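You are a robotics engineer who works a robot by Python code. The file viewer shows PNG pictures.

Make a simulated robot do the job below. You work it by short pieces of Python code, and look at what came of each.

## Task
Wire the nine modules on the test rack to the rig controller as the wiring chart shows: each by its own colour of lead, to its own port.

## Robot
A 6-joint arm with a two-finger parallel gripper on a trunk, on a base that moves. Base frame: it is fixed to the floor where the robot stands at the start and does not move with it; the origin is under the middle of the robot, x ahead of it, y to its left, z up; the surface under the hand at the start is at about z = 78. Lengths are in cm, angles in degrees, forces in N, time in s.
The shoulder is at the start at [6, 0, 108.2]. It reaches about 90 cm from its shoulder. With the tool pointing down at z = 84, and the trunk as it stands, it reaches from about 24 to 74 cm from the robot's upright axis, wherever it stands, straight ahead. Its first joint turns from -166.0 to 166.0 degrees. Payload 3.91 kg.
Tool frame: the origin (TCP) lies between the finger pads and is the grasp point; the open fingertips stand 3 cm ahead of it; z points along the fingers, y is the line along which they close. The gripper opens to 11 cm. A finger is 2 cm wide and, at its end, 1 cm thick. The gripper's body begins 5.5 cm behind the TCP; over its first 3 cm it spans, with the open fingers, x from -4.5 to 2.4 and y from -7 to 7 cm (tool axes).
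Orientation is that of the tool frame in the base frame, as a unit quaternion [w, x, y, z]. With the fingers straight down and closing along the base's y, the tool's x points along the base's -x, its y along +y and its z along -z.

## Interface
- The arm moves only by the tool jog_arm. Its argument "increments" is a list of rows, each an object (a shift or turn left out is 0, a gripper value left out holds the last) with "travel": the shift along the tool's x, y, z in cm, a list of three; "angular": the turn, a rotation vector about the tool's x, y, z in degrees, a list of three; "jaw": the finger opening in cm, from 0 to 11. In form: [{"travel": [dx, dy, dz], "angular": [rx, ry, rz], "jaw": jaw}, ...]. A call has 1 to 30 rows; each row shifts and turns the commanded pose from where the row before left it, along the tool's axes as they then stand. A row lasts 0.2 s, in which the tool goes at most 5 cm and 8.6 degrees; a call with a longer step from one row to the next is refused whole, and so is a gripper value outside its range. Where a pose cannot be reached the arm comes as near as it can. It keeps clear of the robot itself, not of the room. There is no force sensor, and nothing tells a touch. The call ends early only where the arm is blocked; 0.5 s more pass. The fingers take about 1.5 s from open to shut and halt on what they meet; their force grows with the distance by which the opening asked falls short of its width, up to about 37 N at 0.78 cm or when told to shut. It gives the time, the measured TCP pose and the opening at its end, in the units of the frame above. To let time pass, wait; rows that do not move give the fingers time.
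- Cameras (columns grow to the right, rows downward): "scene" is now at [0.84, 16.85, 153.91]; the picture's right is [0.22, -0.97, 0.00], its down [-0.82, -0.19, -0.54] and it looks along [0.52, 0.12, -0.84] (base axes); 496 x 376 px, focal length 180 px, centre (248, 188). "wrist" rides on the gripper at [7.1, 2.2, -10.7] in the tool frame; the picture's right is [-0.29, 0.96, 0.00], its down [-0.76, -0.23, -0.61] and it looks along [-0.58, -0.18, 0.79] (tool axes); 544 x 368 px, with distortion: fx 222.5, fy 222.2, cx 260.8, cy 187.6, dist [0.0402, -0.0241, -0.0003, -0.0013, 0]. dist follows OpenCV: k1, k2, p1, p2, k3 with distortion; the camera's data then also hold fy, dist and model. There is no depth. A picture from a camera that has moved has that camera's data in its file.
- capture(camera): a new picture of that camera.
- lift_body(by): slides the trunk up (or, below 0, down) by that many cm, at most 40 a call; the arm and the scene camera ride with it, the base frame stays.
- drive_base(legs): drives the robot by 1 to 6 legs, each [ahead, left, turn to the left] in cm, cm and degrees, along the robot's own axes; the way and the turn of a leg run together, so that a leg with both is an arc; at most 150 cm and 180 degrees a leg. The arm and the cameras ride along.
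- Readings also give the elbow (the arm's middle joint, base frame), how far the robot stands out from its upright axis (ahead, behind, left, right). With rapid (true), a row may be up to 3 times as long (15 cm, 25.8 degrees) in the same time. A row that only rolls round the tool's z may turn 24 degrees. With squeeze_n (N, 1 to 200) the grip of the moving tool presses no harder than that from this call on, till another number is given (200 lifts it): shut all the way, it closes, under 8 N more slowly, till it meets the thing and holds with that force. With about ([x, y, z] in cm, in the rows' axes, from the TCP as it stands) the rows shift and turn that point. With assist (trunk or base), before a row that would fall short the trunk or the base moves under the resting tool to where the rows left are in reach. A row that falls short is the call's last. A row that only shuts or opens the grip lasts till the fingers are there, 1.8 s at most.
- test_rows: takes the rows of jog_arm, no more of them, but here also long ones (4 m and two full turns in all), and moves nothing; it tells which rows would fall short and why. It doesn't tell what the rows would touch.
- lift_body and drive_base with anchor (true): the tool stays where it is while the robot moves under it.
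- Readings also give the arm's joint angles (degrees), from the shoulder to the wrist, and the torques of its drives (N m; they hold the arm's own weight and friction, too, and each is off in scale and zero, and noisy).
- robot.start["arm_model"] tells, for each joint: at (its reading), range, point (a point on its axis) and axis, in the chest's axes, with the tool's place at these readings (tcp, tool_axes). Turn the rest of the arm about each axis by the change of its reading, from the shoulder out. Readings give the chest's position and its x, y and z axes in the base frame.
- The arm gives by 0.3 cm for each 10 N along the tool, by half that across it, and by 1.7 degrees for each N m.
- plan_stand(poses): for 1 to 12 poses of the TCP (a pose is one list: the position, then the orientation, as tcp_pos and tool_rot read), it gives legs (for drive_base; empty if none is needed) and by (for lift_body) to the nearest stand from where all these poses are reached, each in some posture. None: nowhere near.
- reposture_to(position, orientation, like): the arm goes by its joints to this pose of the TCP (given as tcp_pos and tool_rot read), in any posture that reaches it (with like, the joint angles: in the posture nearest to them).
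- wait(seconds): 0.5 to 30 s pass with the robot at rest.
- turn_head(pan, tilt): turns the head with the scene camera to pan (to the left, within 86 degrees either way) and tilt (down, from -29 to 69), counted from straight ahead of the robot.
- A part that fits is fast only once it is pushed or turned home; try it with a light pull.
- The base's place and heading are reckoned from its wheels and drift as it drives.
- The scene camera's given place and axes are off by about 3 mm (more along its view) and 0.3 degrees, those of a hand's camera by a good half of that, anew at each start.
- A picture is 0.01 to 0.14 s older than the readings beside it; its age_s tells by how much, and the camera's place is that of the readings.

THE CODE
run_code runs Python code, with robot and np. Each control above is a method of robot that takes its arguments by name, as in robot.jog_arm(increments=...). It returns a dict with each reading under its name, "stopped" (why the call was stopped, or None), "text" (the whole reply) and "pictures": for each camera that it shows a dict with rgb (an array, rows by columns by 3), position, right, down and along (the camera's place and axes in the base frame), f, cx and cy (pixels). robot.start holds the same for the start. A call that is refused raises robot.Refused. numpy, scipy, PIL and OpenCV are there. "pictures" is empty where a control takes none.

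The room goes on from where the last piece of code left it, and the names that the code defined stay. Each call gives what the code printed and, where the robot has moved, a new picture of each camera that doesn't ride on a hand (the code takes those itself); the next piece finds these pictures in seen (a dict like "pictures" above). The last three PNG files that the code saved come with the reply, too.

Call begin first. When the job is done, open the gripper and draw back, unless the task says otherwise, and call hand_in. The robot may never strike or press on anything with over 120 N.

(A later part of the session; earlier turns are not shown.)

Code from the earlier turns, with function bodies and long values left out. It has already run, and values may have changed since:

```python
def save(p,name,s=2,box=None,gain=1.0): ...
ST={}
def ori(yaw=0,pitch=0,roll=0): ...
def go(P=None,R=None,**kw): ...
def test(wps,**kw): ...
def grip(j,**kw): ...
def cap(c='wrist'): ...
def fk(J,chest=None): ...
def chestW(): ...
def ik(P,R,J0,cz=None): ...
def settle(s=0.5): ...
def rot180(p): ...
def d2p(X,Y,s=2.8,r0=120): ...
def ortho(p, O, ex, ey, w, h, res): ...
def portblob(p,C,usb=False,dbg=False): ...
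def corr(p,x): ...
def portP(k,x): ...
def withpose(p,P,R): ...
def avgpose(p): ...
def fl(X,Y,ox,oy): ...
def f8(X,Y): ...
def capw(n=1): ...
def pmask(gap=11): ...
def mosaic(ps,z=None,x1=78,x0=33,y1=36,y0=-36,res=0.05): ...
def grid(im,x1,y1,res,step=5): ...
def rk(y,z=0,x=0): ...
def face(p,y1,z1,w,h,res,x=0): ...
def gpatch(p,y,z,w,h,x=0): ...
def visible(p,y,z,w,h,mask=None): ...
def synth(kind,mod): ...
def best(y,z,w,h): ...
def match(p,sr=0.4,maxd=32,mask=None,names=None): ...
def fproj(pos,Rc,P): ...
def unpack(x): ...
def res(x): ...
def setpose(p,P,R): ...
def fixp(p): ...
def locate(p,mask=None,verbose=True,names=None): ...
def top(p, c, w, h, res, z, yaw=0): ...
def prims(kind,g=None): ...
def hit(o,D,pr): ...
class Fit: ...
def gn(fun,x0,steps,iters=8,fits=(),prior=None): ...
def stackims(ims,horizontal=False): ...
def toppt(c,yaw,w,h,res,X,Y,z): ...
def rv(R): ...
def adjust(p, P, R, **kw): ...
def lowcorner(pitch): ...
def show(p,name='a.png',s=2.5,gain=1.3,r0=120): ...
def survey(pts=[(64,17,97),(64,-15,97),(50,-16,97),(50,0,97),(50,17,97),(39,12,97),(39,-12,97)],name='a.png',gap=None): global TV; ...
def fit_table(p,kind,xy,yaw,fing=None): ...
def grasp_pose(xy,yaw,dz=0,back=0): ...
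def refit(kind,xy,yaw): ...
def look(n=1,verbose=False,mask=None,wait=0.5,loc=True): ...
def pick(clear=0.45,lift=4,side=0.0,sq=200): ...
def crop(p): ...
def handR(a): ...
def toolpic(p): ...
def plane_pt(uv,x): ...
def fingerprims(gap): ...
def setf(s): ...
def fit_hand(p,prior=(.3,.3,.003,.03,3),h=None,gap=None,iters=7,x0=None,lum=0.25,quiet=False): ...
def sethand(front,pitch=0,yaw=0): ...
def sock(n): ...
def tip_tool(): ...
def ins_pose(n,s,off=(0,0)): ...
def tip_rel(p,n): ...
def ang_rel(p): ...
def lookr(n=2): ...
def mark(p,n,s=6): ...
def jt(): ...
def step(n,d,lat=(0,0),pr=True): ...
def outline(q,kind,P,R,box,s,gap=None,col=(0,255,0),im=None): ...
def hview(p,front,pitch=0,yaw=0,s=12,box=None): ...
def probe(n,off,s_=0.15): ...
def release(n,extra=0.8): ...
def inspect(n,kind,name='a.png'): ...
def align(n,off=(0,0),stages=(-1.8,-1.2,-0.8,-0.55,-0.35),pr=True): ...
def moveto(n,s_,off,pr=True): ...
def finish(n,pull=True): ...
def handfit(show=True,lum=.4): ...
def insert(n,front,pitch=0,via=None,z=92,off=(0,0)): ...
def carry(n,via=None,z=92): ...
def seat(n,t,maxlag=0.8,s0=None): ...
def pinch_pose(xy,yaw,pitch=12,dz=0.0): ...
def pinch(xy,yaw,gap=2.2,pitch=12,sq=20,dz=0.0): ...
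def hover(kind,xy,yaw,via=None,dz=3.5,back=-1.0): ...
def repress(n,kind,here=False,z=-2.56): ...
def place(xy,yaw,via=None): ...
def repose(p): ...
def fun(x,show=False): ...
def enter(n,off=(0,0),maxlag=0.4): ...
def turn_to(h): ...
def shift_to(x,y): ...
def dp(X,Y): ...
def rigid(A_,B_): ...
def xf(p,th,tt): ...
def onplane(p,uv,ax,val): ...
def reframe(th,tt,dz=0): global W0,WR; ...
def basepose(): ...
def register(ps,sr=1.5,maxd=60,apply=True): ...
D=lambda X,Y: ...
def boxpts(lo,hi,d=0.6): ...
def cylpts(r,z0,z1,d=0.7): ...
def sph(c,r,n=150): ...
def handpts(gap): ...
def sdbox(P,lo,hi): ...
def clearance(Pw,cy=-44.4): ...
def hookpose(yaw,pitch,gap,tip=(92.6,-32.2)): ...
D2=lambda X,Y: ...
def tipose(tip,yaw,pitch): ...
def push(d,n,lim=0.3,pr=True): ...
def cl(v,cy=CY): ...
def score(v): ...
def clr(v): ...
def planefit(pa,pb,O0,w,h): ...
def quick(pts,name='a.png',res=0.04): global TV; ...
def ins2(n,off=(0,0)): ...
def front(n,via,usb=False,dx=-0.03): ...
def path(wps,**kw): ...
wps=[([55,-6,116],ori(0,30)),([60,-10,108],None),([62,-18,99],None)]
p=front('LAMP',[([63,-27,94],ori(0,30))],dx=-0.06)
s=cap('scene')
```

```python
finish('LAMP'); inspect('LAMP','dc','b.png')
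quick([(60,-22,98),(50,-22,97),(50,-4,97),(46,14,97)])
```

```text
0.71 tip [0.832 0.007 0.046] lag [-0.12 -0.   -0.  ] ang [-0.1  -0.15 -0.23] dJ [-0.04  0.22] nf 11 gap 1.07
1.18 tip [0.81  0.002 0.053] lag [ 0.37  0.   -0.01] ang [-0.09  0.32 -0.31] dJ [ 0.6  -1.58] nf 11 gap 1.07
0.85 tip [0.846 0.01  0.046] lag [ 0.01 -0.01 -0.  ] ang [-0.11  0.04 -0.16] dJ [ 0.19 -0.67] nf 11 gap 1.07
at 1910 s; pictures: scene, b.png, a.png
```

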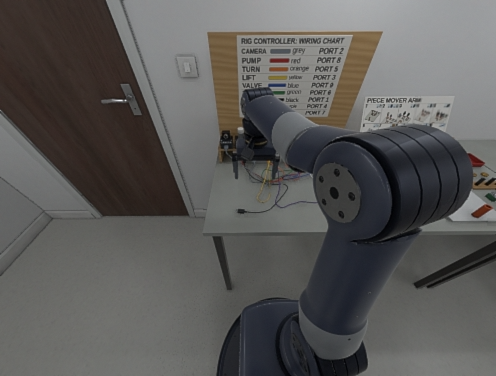

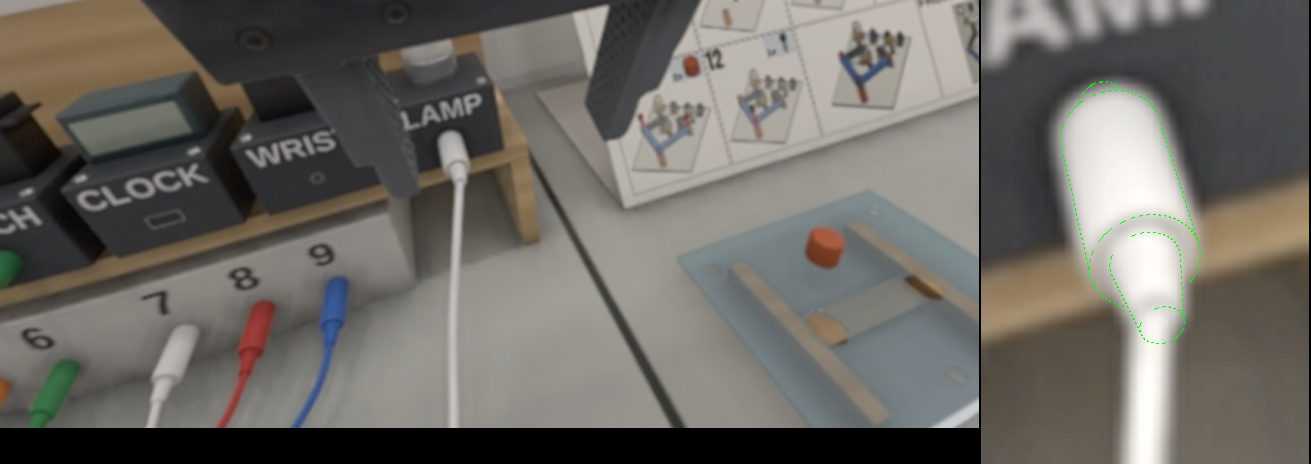

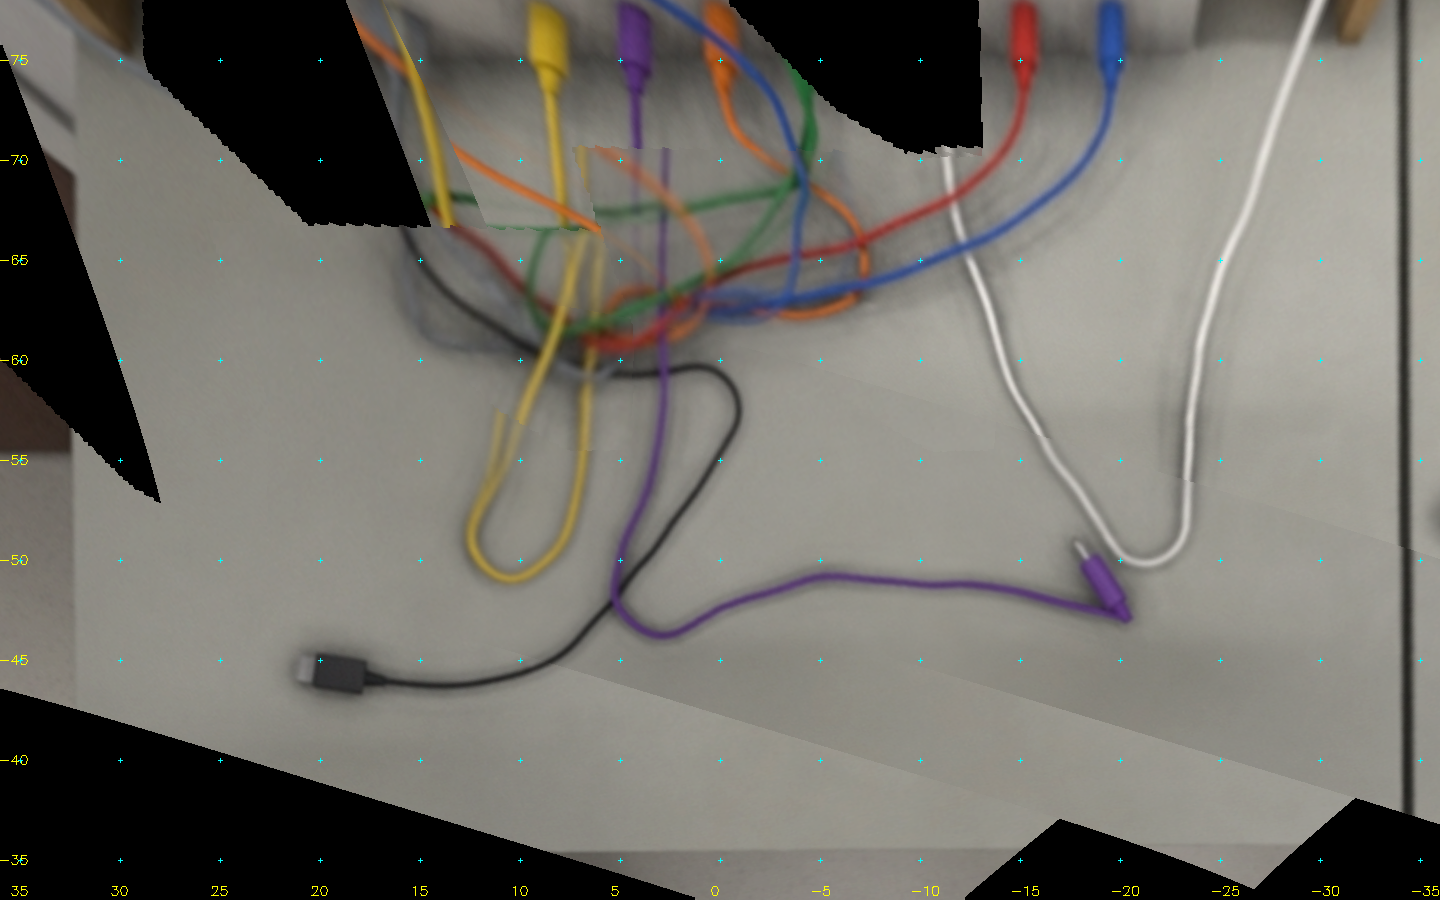

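```python
go([47,-10,95],ori(-50,12),jaw=3,quiet=True)
pinch((48.45,-14.0),-98,gap=2.0)
P0=ST['cp'].copy(); R=ori(-85,12)
path([(P0+[-0.5,0,4],None),(P0+[-3,0,10],None),([43.5,-14,P0[2]+10],R),([43.5,-14,P0[2]+7.5],R),([43.3,-11,P0[2]+3.5],R),([43,-8,P0[2]+0.4],R)],step=0.7,quiet=True)
print(ST['gap']); grip(2.0); settle(); go(ST['cp']+[0,0,7],step=1.2,quiet=True)
quick([(50,-16,97),(42,-8,97),(46,12,97)])
```

```text
down [-0.02 -0.1   0.08]
gap 0.29
0.3
at 1941 s; pictures: scene, b.png, a.png
```

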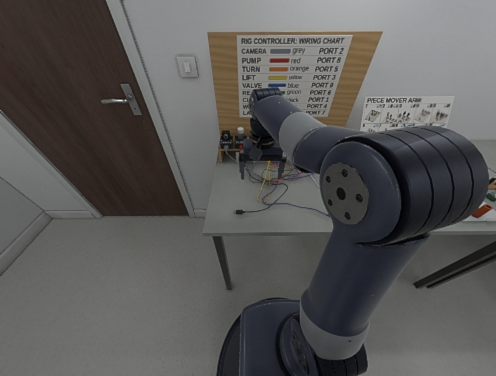

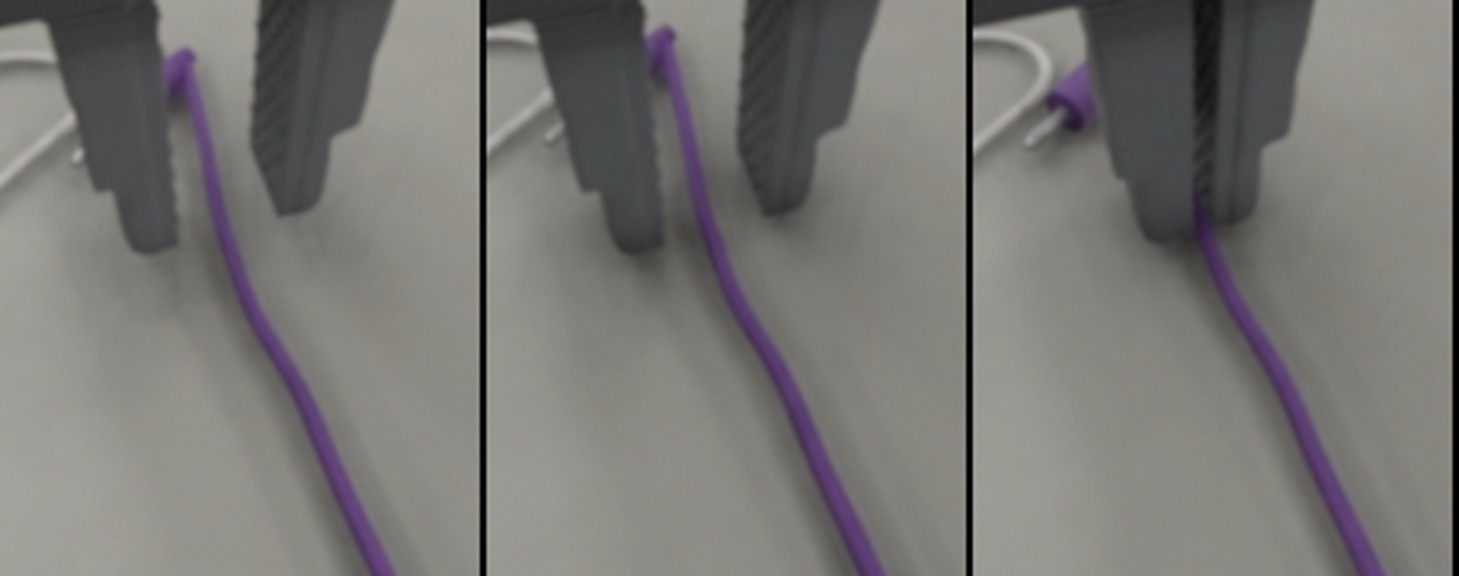

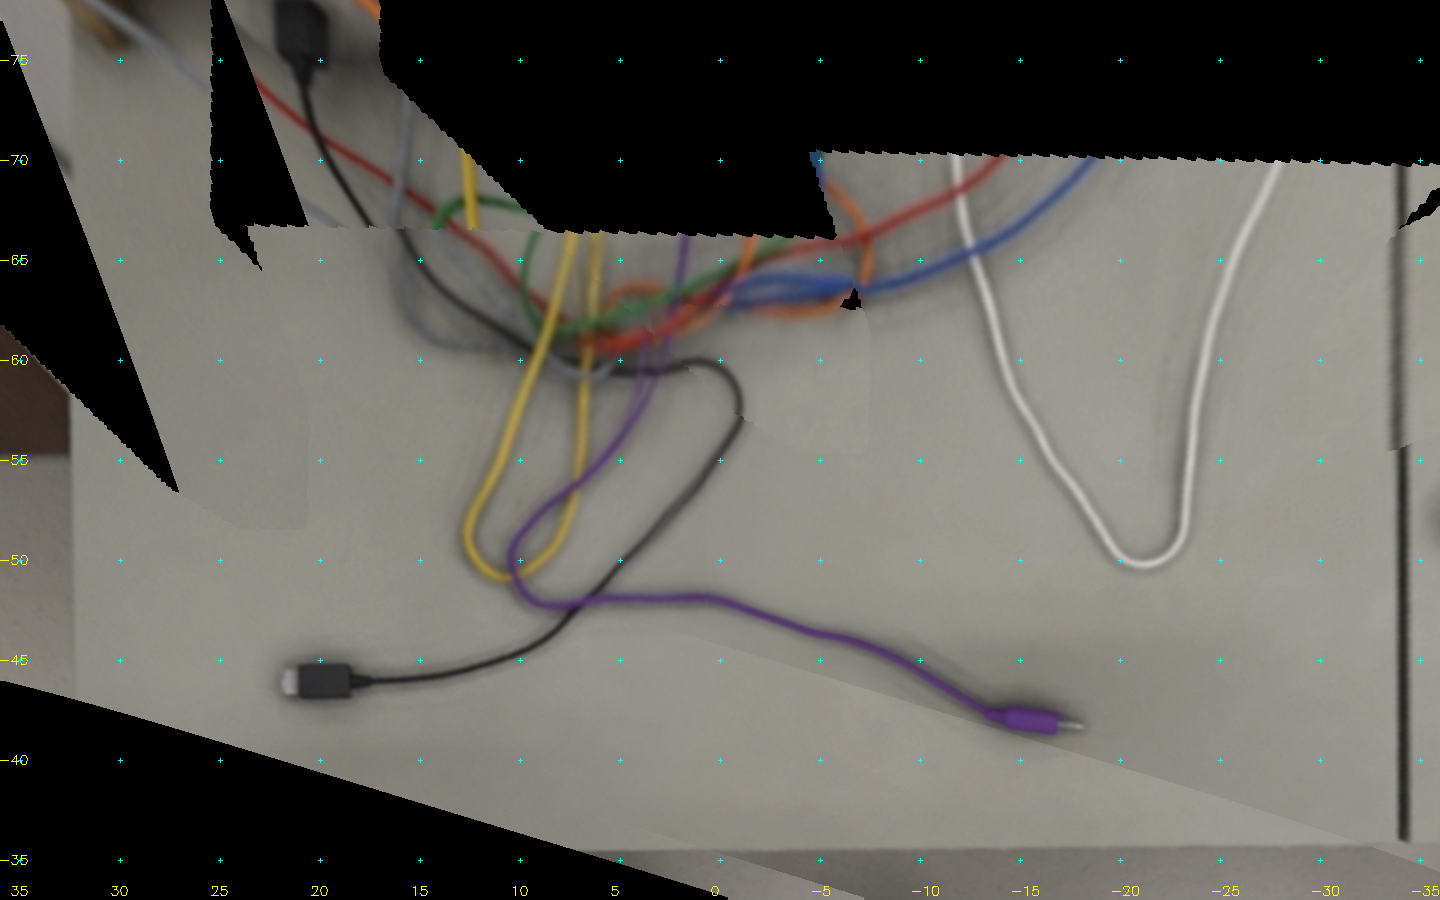

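```python
via=[([44,-10,95],ori(-50,20)),([42.5,-14,92],ori(-96,30))]
print(test(via+[grasp_pose((41.9,-16.7),-97)])['text'])
x=hover('jack',(41.9,-16.7),-97,via=via)
```

```text
every row is in reach
every row is in reach
few features 0
plug [ 41.85 -16.83 -98.17] sd 5.1 J [8.1, 21.9, 0.0, 97.6, -33.5, 63.8, 104.6]
at 1948 s; pictures: scene, a.png
```

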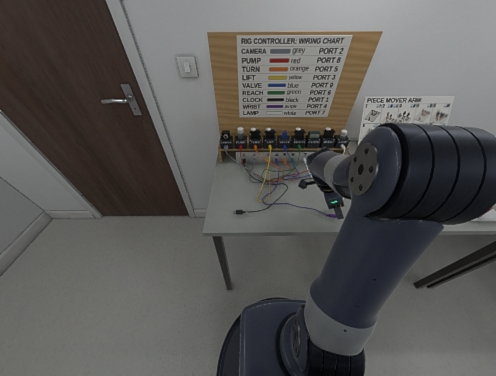

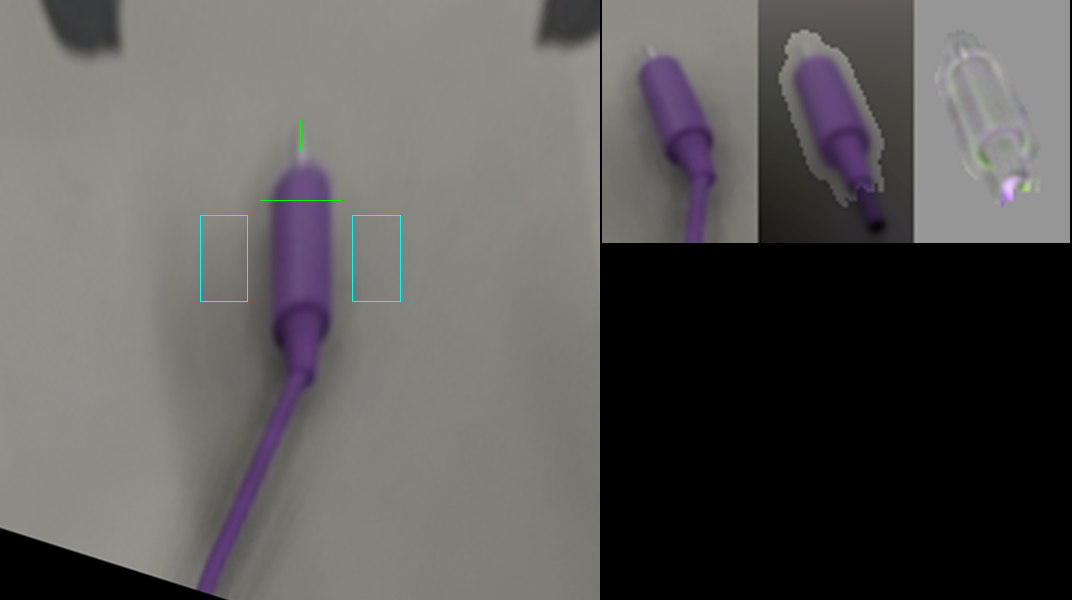

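```python
pick(clear=0.35); o=handfit(show=True)
path([([46,-16,90],ori(-55,30)),([53,-19,94],ori(-10,30))],step=1.0,astep=5,quiet=True)
p=front('WRIST',[([61,-21,93],ori(0,30))])
```

```text
down [-0.04  0.02 -0.03] [-0.23 -0.27  0.41]
gap 1.09
pred [-1.09  0.03  3.54] dpitch 0.06 gap 1.09
z over contact [-0.03, -0.03] pred front [ 2.71   0.03  -2.523] [0.   0.06 0.  ]
hand dx [-0.242  0.01  -0.    -0.004 -0.171] front [ 2.467  0.04  -2.523] tip [ 3.817  0.036 -2.524] sd 3.01
hand dx [-0.041 -0.001 -0.     0.732 -0.433] front [ 2.669  0.029 -2.523] tip [ 4.019  0.018 -2.542] sd 4.02
[-3.95 -0.11  0.25] 7 [0.015 0.008 0.01 ] 1.09
at 1967 s; pictures: scene, b.png, a.png
```

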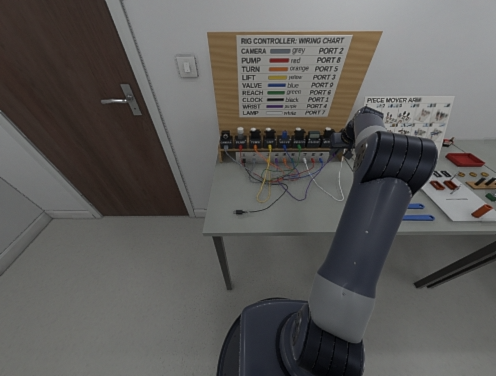

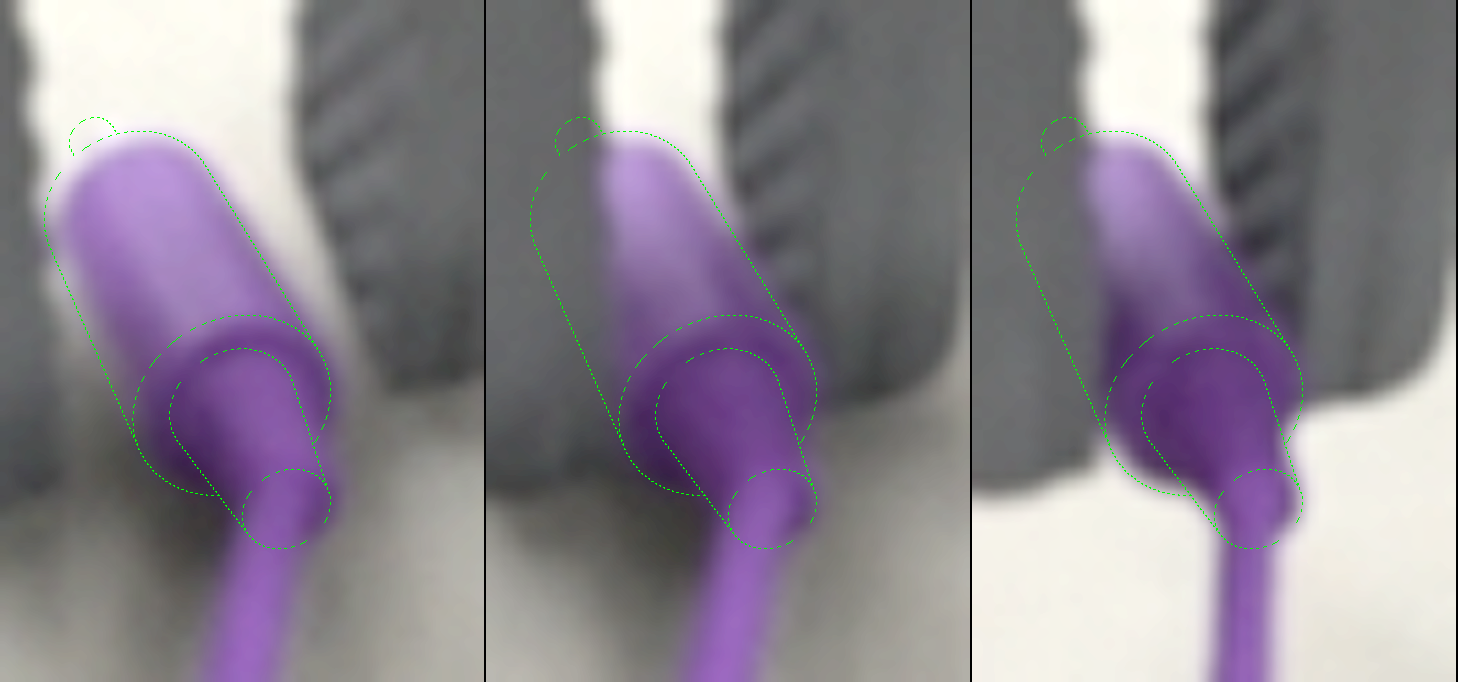

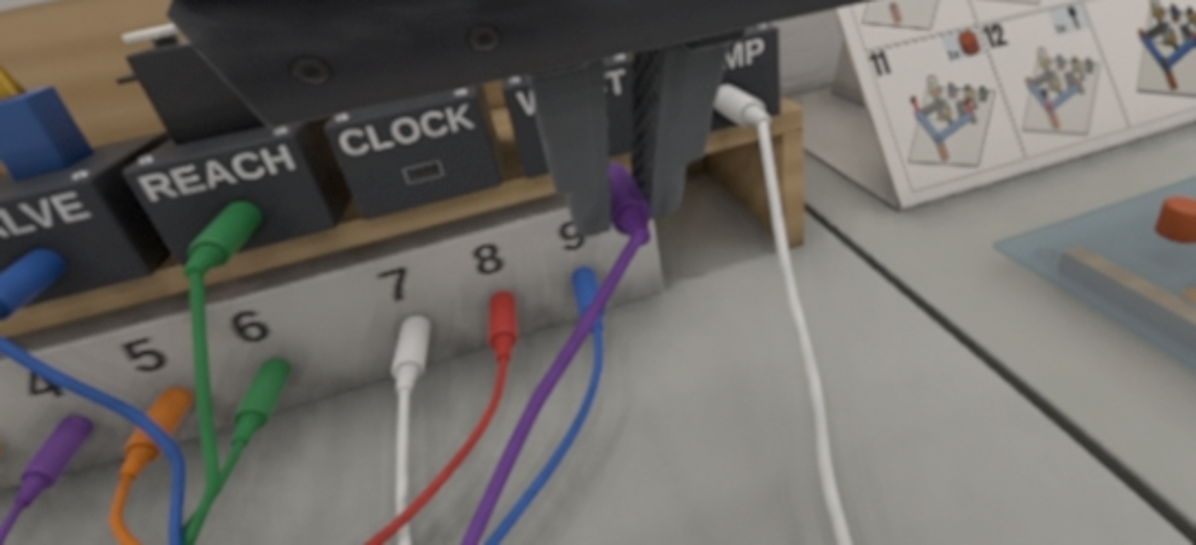

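```python
ok,t=ins2('WRIST')
```

```text
tip [-0.349  0.045 -0.047] ang [-0.06 -0.07  0.07] nf 11 [0.012 0.004 0.006] scatter [0.036 0.045 0.033]
0.05 tip [0.048 0.035 0.053] lag [ 0.   -0.03 -0.05] ang [-0.05 -0.11  0.08] dJ [0.01 0.01] nf 13 gap 1.09
0.21 tip [ 0.221  0.02  -0.012] lag [-0.01 -0.02  0.01] ang [-0.04  0.02  0.05] dJ [ 0.13 -0.28] nf 13 gap 1.09
0.37 tip [ 0.364  0.018 -0.01 ] lag [ 0.01 -0.02  0.01] ang [-0.04  0.01  0.08] dJ [ 0.13 -0.58] nf 13 gap 1.09
entered True
0.71 tip [ 0.658  0.018 -0.012] lag [0.06 0.   0.  ] ang [-0.03  0.    0.11] dJ [ 0.13 -0.63] nf 13 gap 1.09
0.91 tip [ 0.76   0.017 -0.009] lag [ 0.15  0.   -0.  ] ang [-0.01  0.19  0.14] dJ [ 0.28 -1.09] nf 12 gap 1.09
1.11 tip [ 0.87   0.015 -0.008] lag [ 0.24  0.   -0.  ] ang [0.01 0.37 0.14] dJ [ 0.44 -1.66] nf 11 gap 1.09
1.31 tip [ 0.95   0.013 -0.007] lag [ 0.36  0.   -0.  ] ang [0.02 0.47 0.18] dJ [ 0.52 -2.13] nf 11 gap 1.09
1.51 tip [ 1.212  0.013 -0.004] lag [ 0.3  0.  -0. ] ang [0.   0.37 0.16] dJ [ 0.39 -1.76] nf 11 gap 1.09
1.71 tip [ 1.37   0.013 -0.007] lag [0.34 0.   0.  ] ang [0.04 0.45 0.17] dJ [ 0.49 -2.08] nf 11 gap 1.09
1.91 tip [ 1.375  0.013 -0.012] lag [0.54 0.   0.01] ang [0.1  0.79 0.18] dJ [ 0.68 -2.99] nf 11 gap 1.09
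depth 1.37 of 1.35
at 1984 s; pictures: scene, b.png, a.png
```

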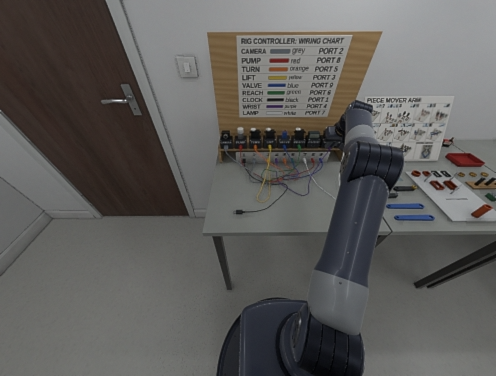

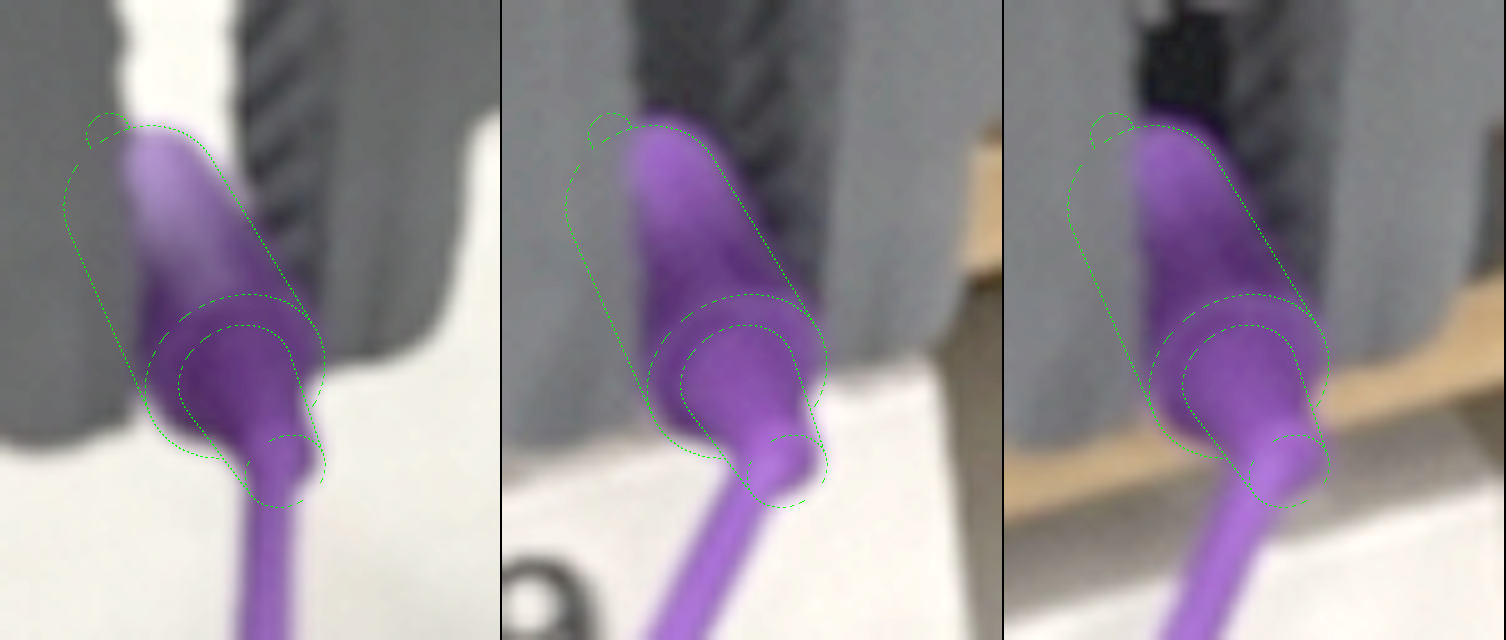

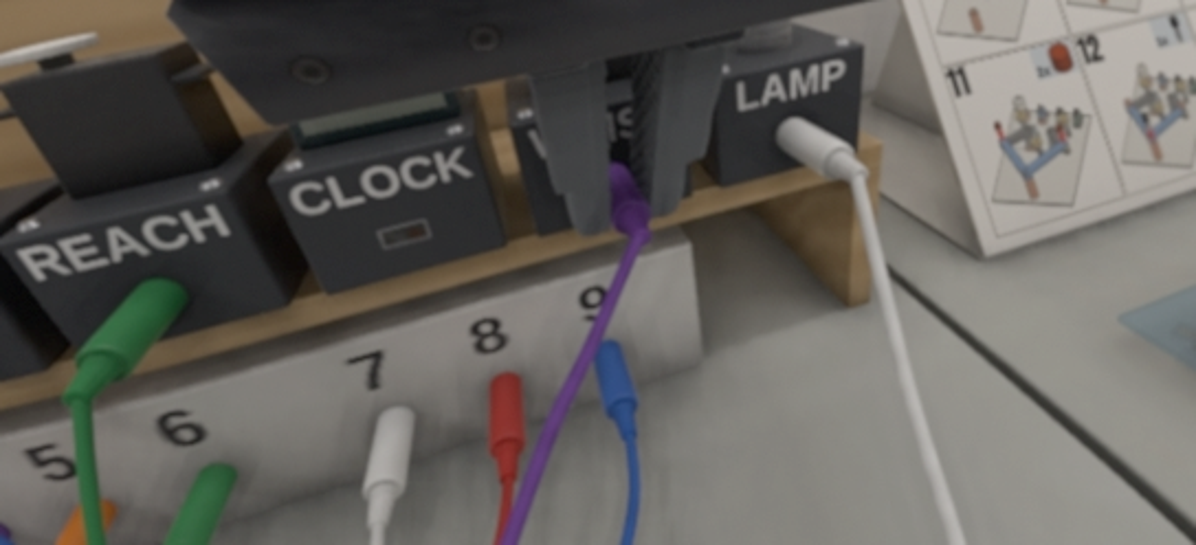

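```python
finish('WRIST'); inspect('WRIST','jack','b.png')
quick([(58,-14,98),(57,6,98),(48,-2,97),(44,16,97)])
```

```text
1.25 tip [ 1.369  0.012 -0.002] lag [-0.11  0.   -0.01] ang [-0.03 -0.25  0.09] dJ [-0.19  0.44] nf 11 gap 1.09
1.72 tip [ 1.367  0.012 -0.005] lag [ 0.36  0.   -0.  ] ang [-0.03  0.41 -0.  ] dJ [ 0.62 -1.5 ] nf 11 gap 1.09
1.39 tip [ 1.37   0.013 -0.001] lag [ 0.02  0.   -0.01] ang [-0.02  0.09  0.08] dJ [ 0.16 -0.47] nf 11 gap 1.09
at 2001 s; pictures: scene, b.png, a.png
```

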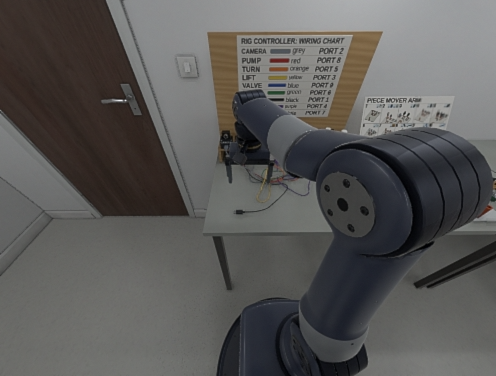

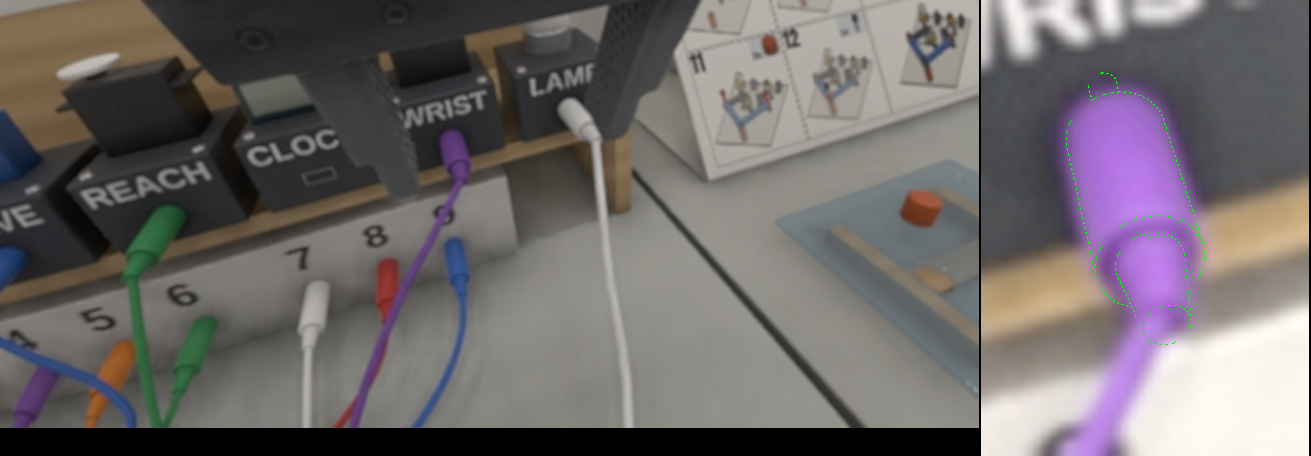

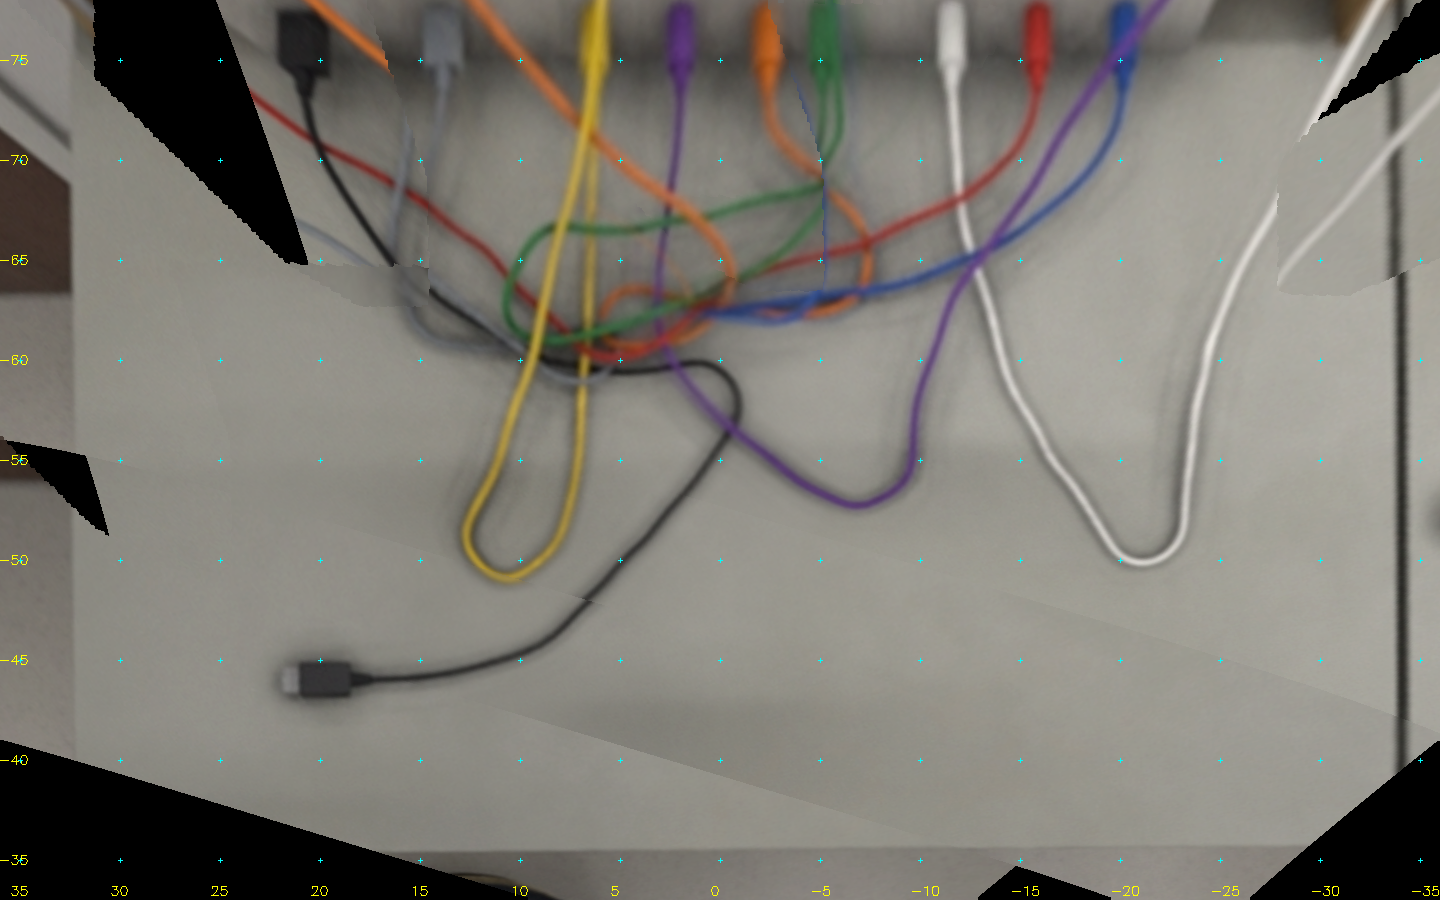

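```python
via=[([44,16,95],ori(45,20)),([44,18,92],ori(88,30))]
print(test(via+[grasp_pose((44,20.9),90)])['text'])
x=hover('usb',(44.0,20.9),90,via=via)
```

```text
every row is in reach
every row is in reach
few features 0
plug [43.83 21.08 90.28] sd 2.9 J [-12.1, 23.3, 0.0, 95.5, 34.9, 59.4, -95.8]
at 2007 s; pictures: scene, a.png
```

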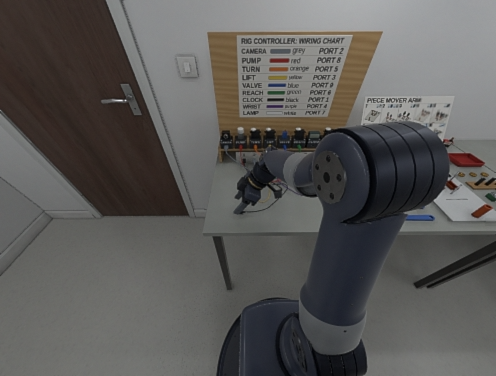

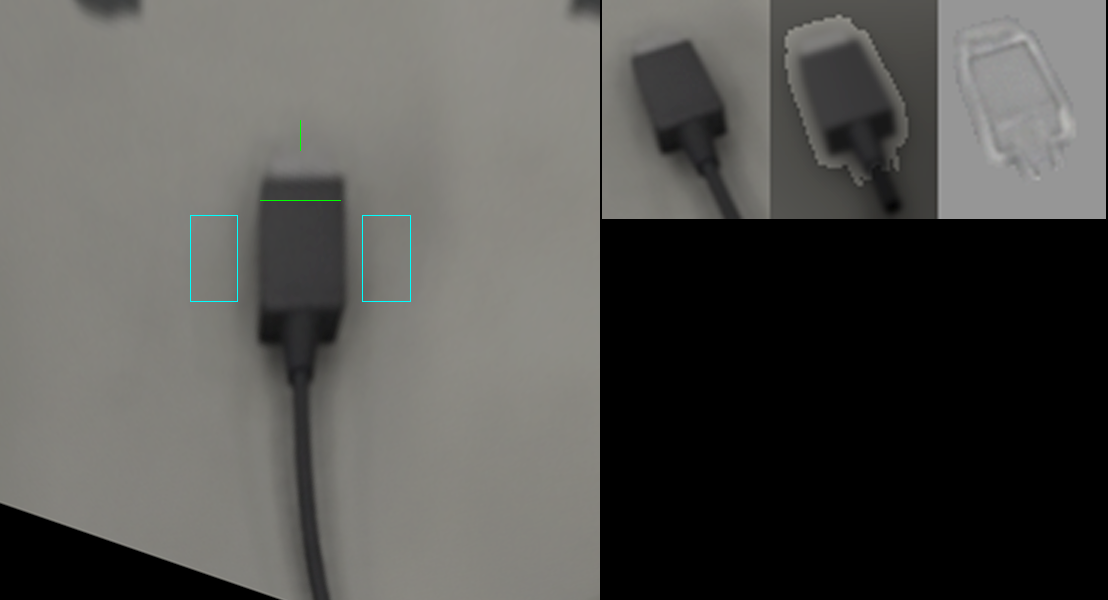

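```python
pick(clear=0.35); o=handfit(show=True)
path([([44,14,92],ori(60,30)),([45,2,98],ori(15,30)),([51,-11,97],ori(0,30))],step=1.0,astep=5,quiet=True)
p=front('CLOCK',[([60,-14.3,93],ori(0,30))],usb=True,dx=0.0)
```

```text
down [ 0.09  0.08 -0.02] [0.14 0.03 0.21]
gap 1.57
pred [-0.86  0.03  3.64] dpitch 0.05 gap 1.58
z over contact [-0.02, -0.01] pred front [ 2.564  0.03  -2.722] [0.   0.05 0.  ]
hand dx [ 0.002  0.006  0.    -0.003  0.047] front [ 2.566  0.036 -2.722] tip [ 3.416  0.036 -2.722] sd 1.95
hand dx [ 0.071 -0.006  0.    -1.388  0.367] front [ 2.635  0.024 -2.722] tip [ 3.485  0.029 -2.702] sd 2.05
[-3.94 -0.15  0.18] 6 [0.016 0.009 0.011] 1.57
at 2030 s; pictures: scene, b.png, a.png
```

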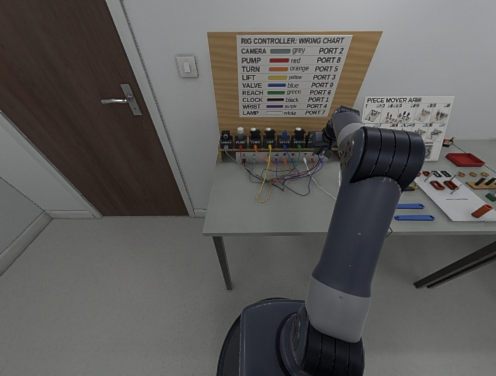

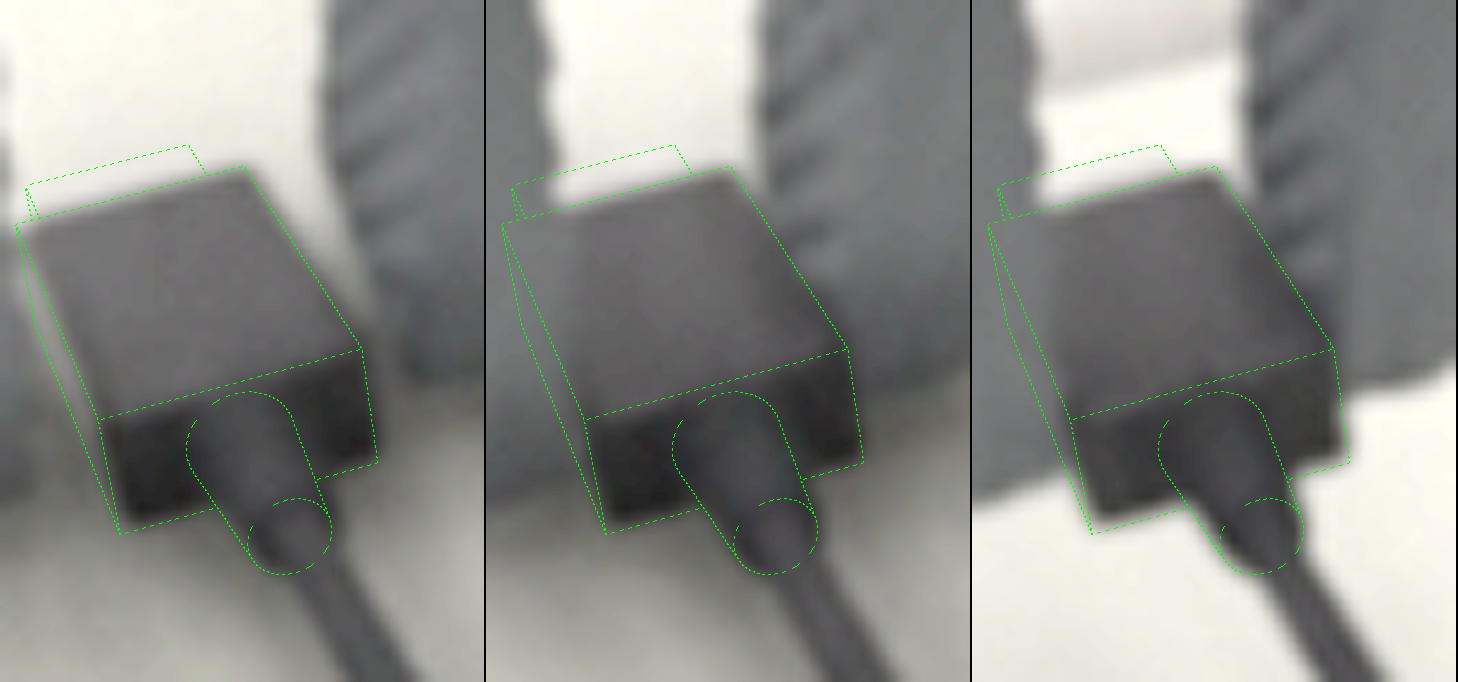

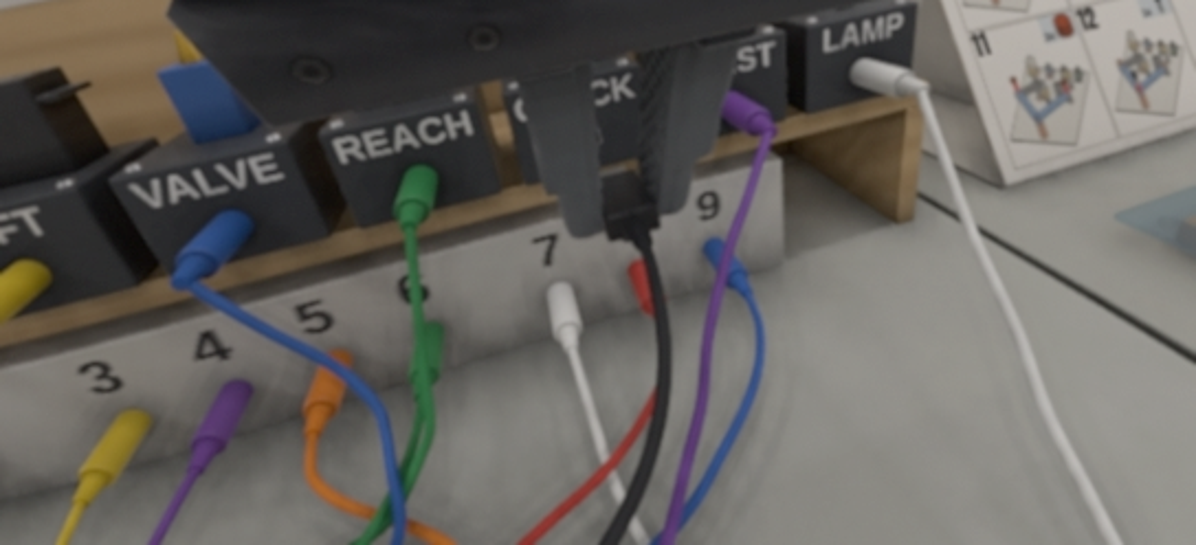

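```python
ok,t=ins2('CLOCK')
```

```text
tip [-0.303  0.02   0.041] ang [-0.26  0.06 -0.26] nf 13 [0.003 0.004 0.003] scatter [0.025 0.013 0.022]
0.05 tip [-0.007  0.015 -0.028] lag [ 0.06 -0.01  0.03] ang [-0.26  0.07 -0.26] dJ [ 0.03 -0.14] nf 14 gap 1.57
0.21 tip [ 0.124 -0.057 -0.027] lag [0.09 0.06 0.03] ang [-0.23  0.18 -0.23] dJ [ 0.01 -0.58] nf 14 gap 1.57
0.37 tip [ 0.209 -0.052 -0.026] lag [0.16 0.05 0.03] ang [-0.23  0.37 -0.26] dJ [ 0.19 -1.13] nf 14 gap 1.57
0.53 tip [ 0.298 -0.029 -0.025] lag [0.23 0.03 0.03] ang [-0.22  0.47 -0.23] dJ [ 0.25 -1.43] nf 14 gap 1.57
0.69 tip [ 0.38  -0.032 -0.024] lag [0.31 0.03 0.02] ang [-0.11  0.77 -0.12] dJ [ 0.15 -2.17] nf 14 gap 1.57
entered True
0.73 tip [ 0.384 -0.032 -0.023] lag [ 0.35 -0.   -0.  ] ang [-0.11  0.77 -0.12] dJ [ 0.14 -2.3 ] nf 14 gap 1.57
0.93 tip [ 0.645 -0.032 -0.024] lag [0.29 0.   0.  ] ang [0.05 0.67 0.06] dJ [ 0.12 -2.22] nf 13 gap 1.57
1.13 tip [ 0.843 -0.031 -0.025] lag [ 0.29 -0.    0.  ] ang [0.06 0.6  0.05] dJ [ 0.05 -2.21] nf 13 gap 1.57
1.33 tip [ 0.861 -0.034 -0.026] lag [0.47 0.   0.  ] ang [0.11 0.88 0.02] dJ [ 0.23 -3.02] nf 13 gap 1.57
1.53 tip [ 0.865 -0.033 -0.029] lag [0.67 0.   0.  ] ang [ 0.13  1.29 -0.01] dJ [ 0.43 -4.27] nf 13 gap 1.57
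depth 0.86 of 0.85
at 2046 s; pictures: scene, b.png, a.png
```

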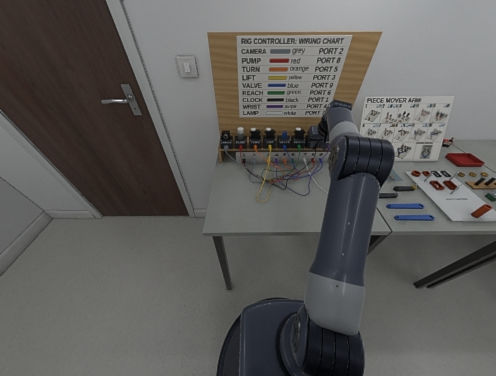

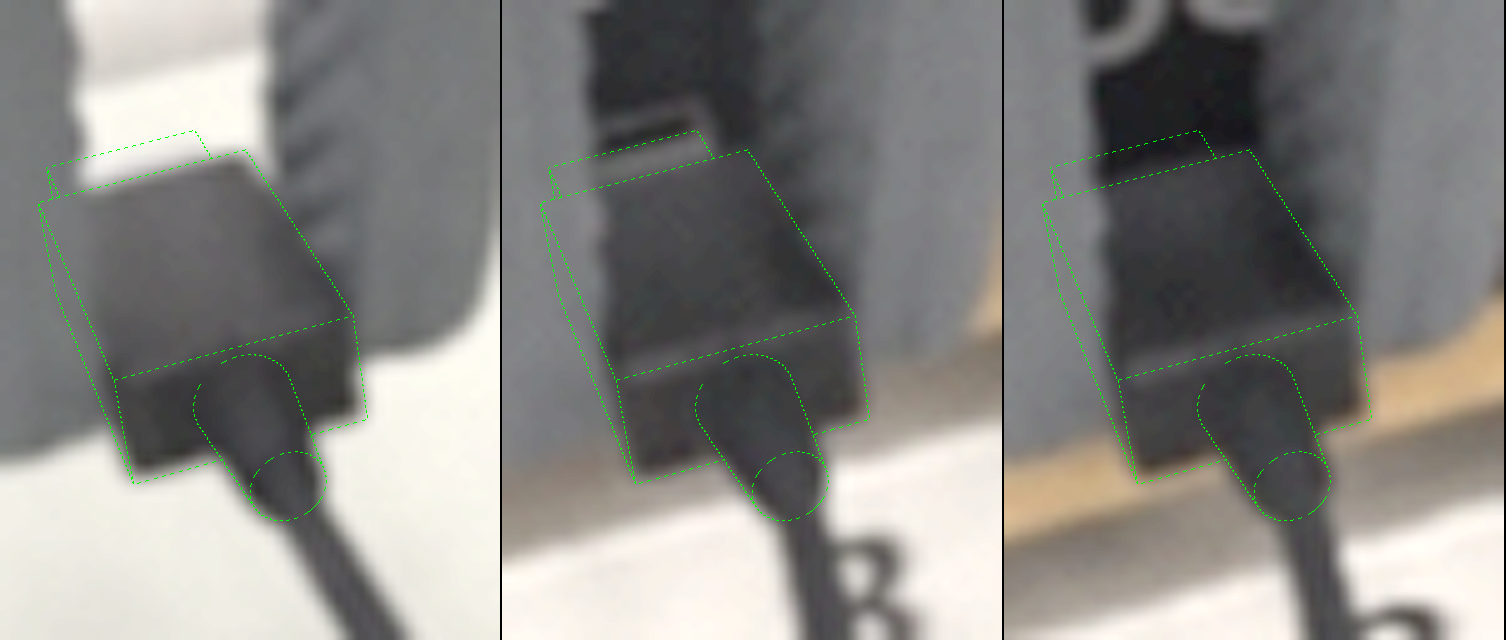

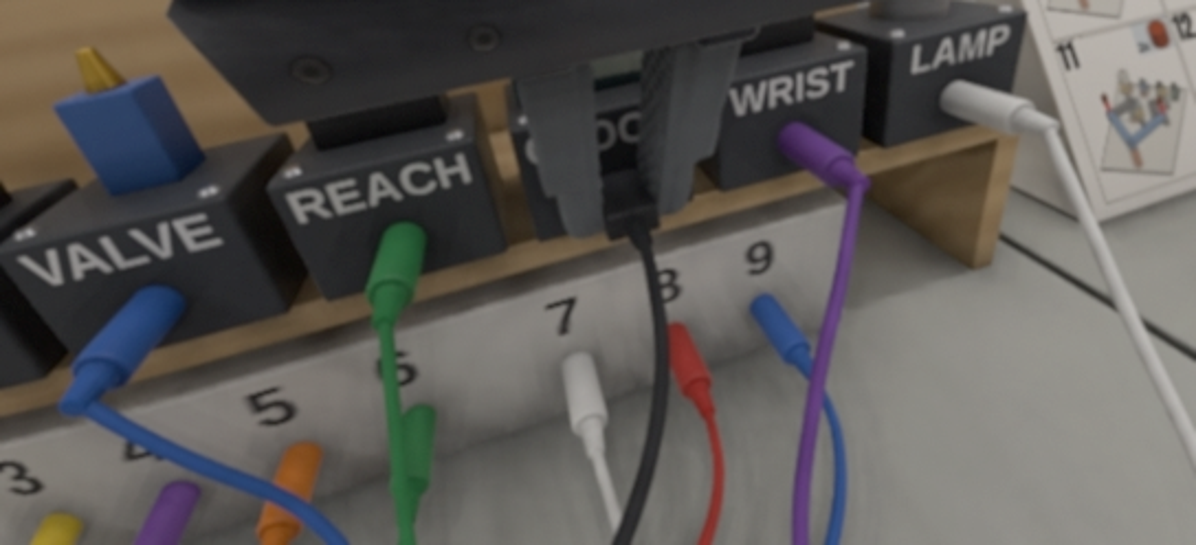

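```python
finish('CLOCK'); inspect('CLOCK','usb','b.png')
FV=[]
go([66,-16,97],ori(0,15),jaw=11,quiet=True)
for y in (-24,-14,-4,6,15,23):
    go([68,y-2,97],ori(0,15),quiet=True); FV.append(look(3))
save(stackims([stackims([q['rgb'][::-1,::-1][140:] for q in FV[i:i+2][::-1]],True) for i in (4,2,0)],False),'a.png',1.7,gain=1.3)
```

```text
0.74 tip [ 0.864 -0.032 -0.02 ] lag [-0.12 -0.   -0.01] ang [-0.02 -0.13  0.03] dJ [-0.47 -0.03] nf 13 gap 1.57
1.21 tip [ 0.868 -0.034 -0.025] lag [ 0.35  0.   -0.  ] ang [0.13 0.58 0.01] dJ [-0.07 -2.45] nf 13 gap 1.57
0.88 tip [ 0.867 -0.035 -0.022] lag [ 0.02  0.   -0.01] ang [0.06 0.16 0.03] dJ [-0.3 -1.1] nf 13 gap 1.57
at 2063 s; pictures: scene, b.png, a.png
```

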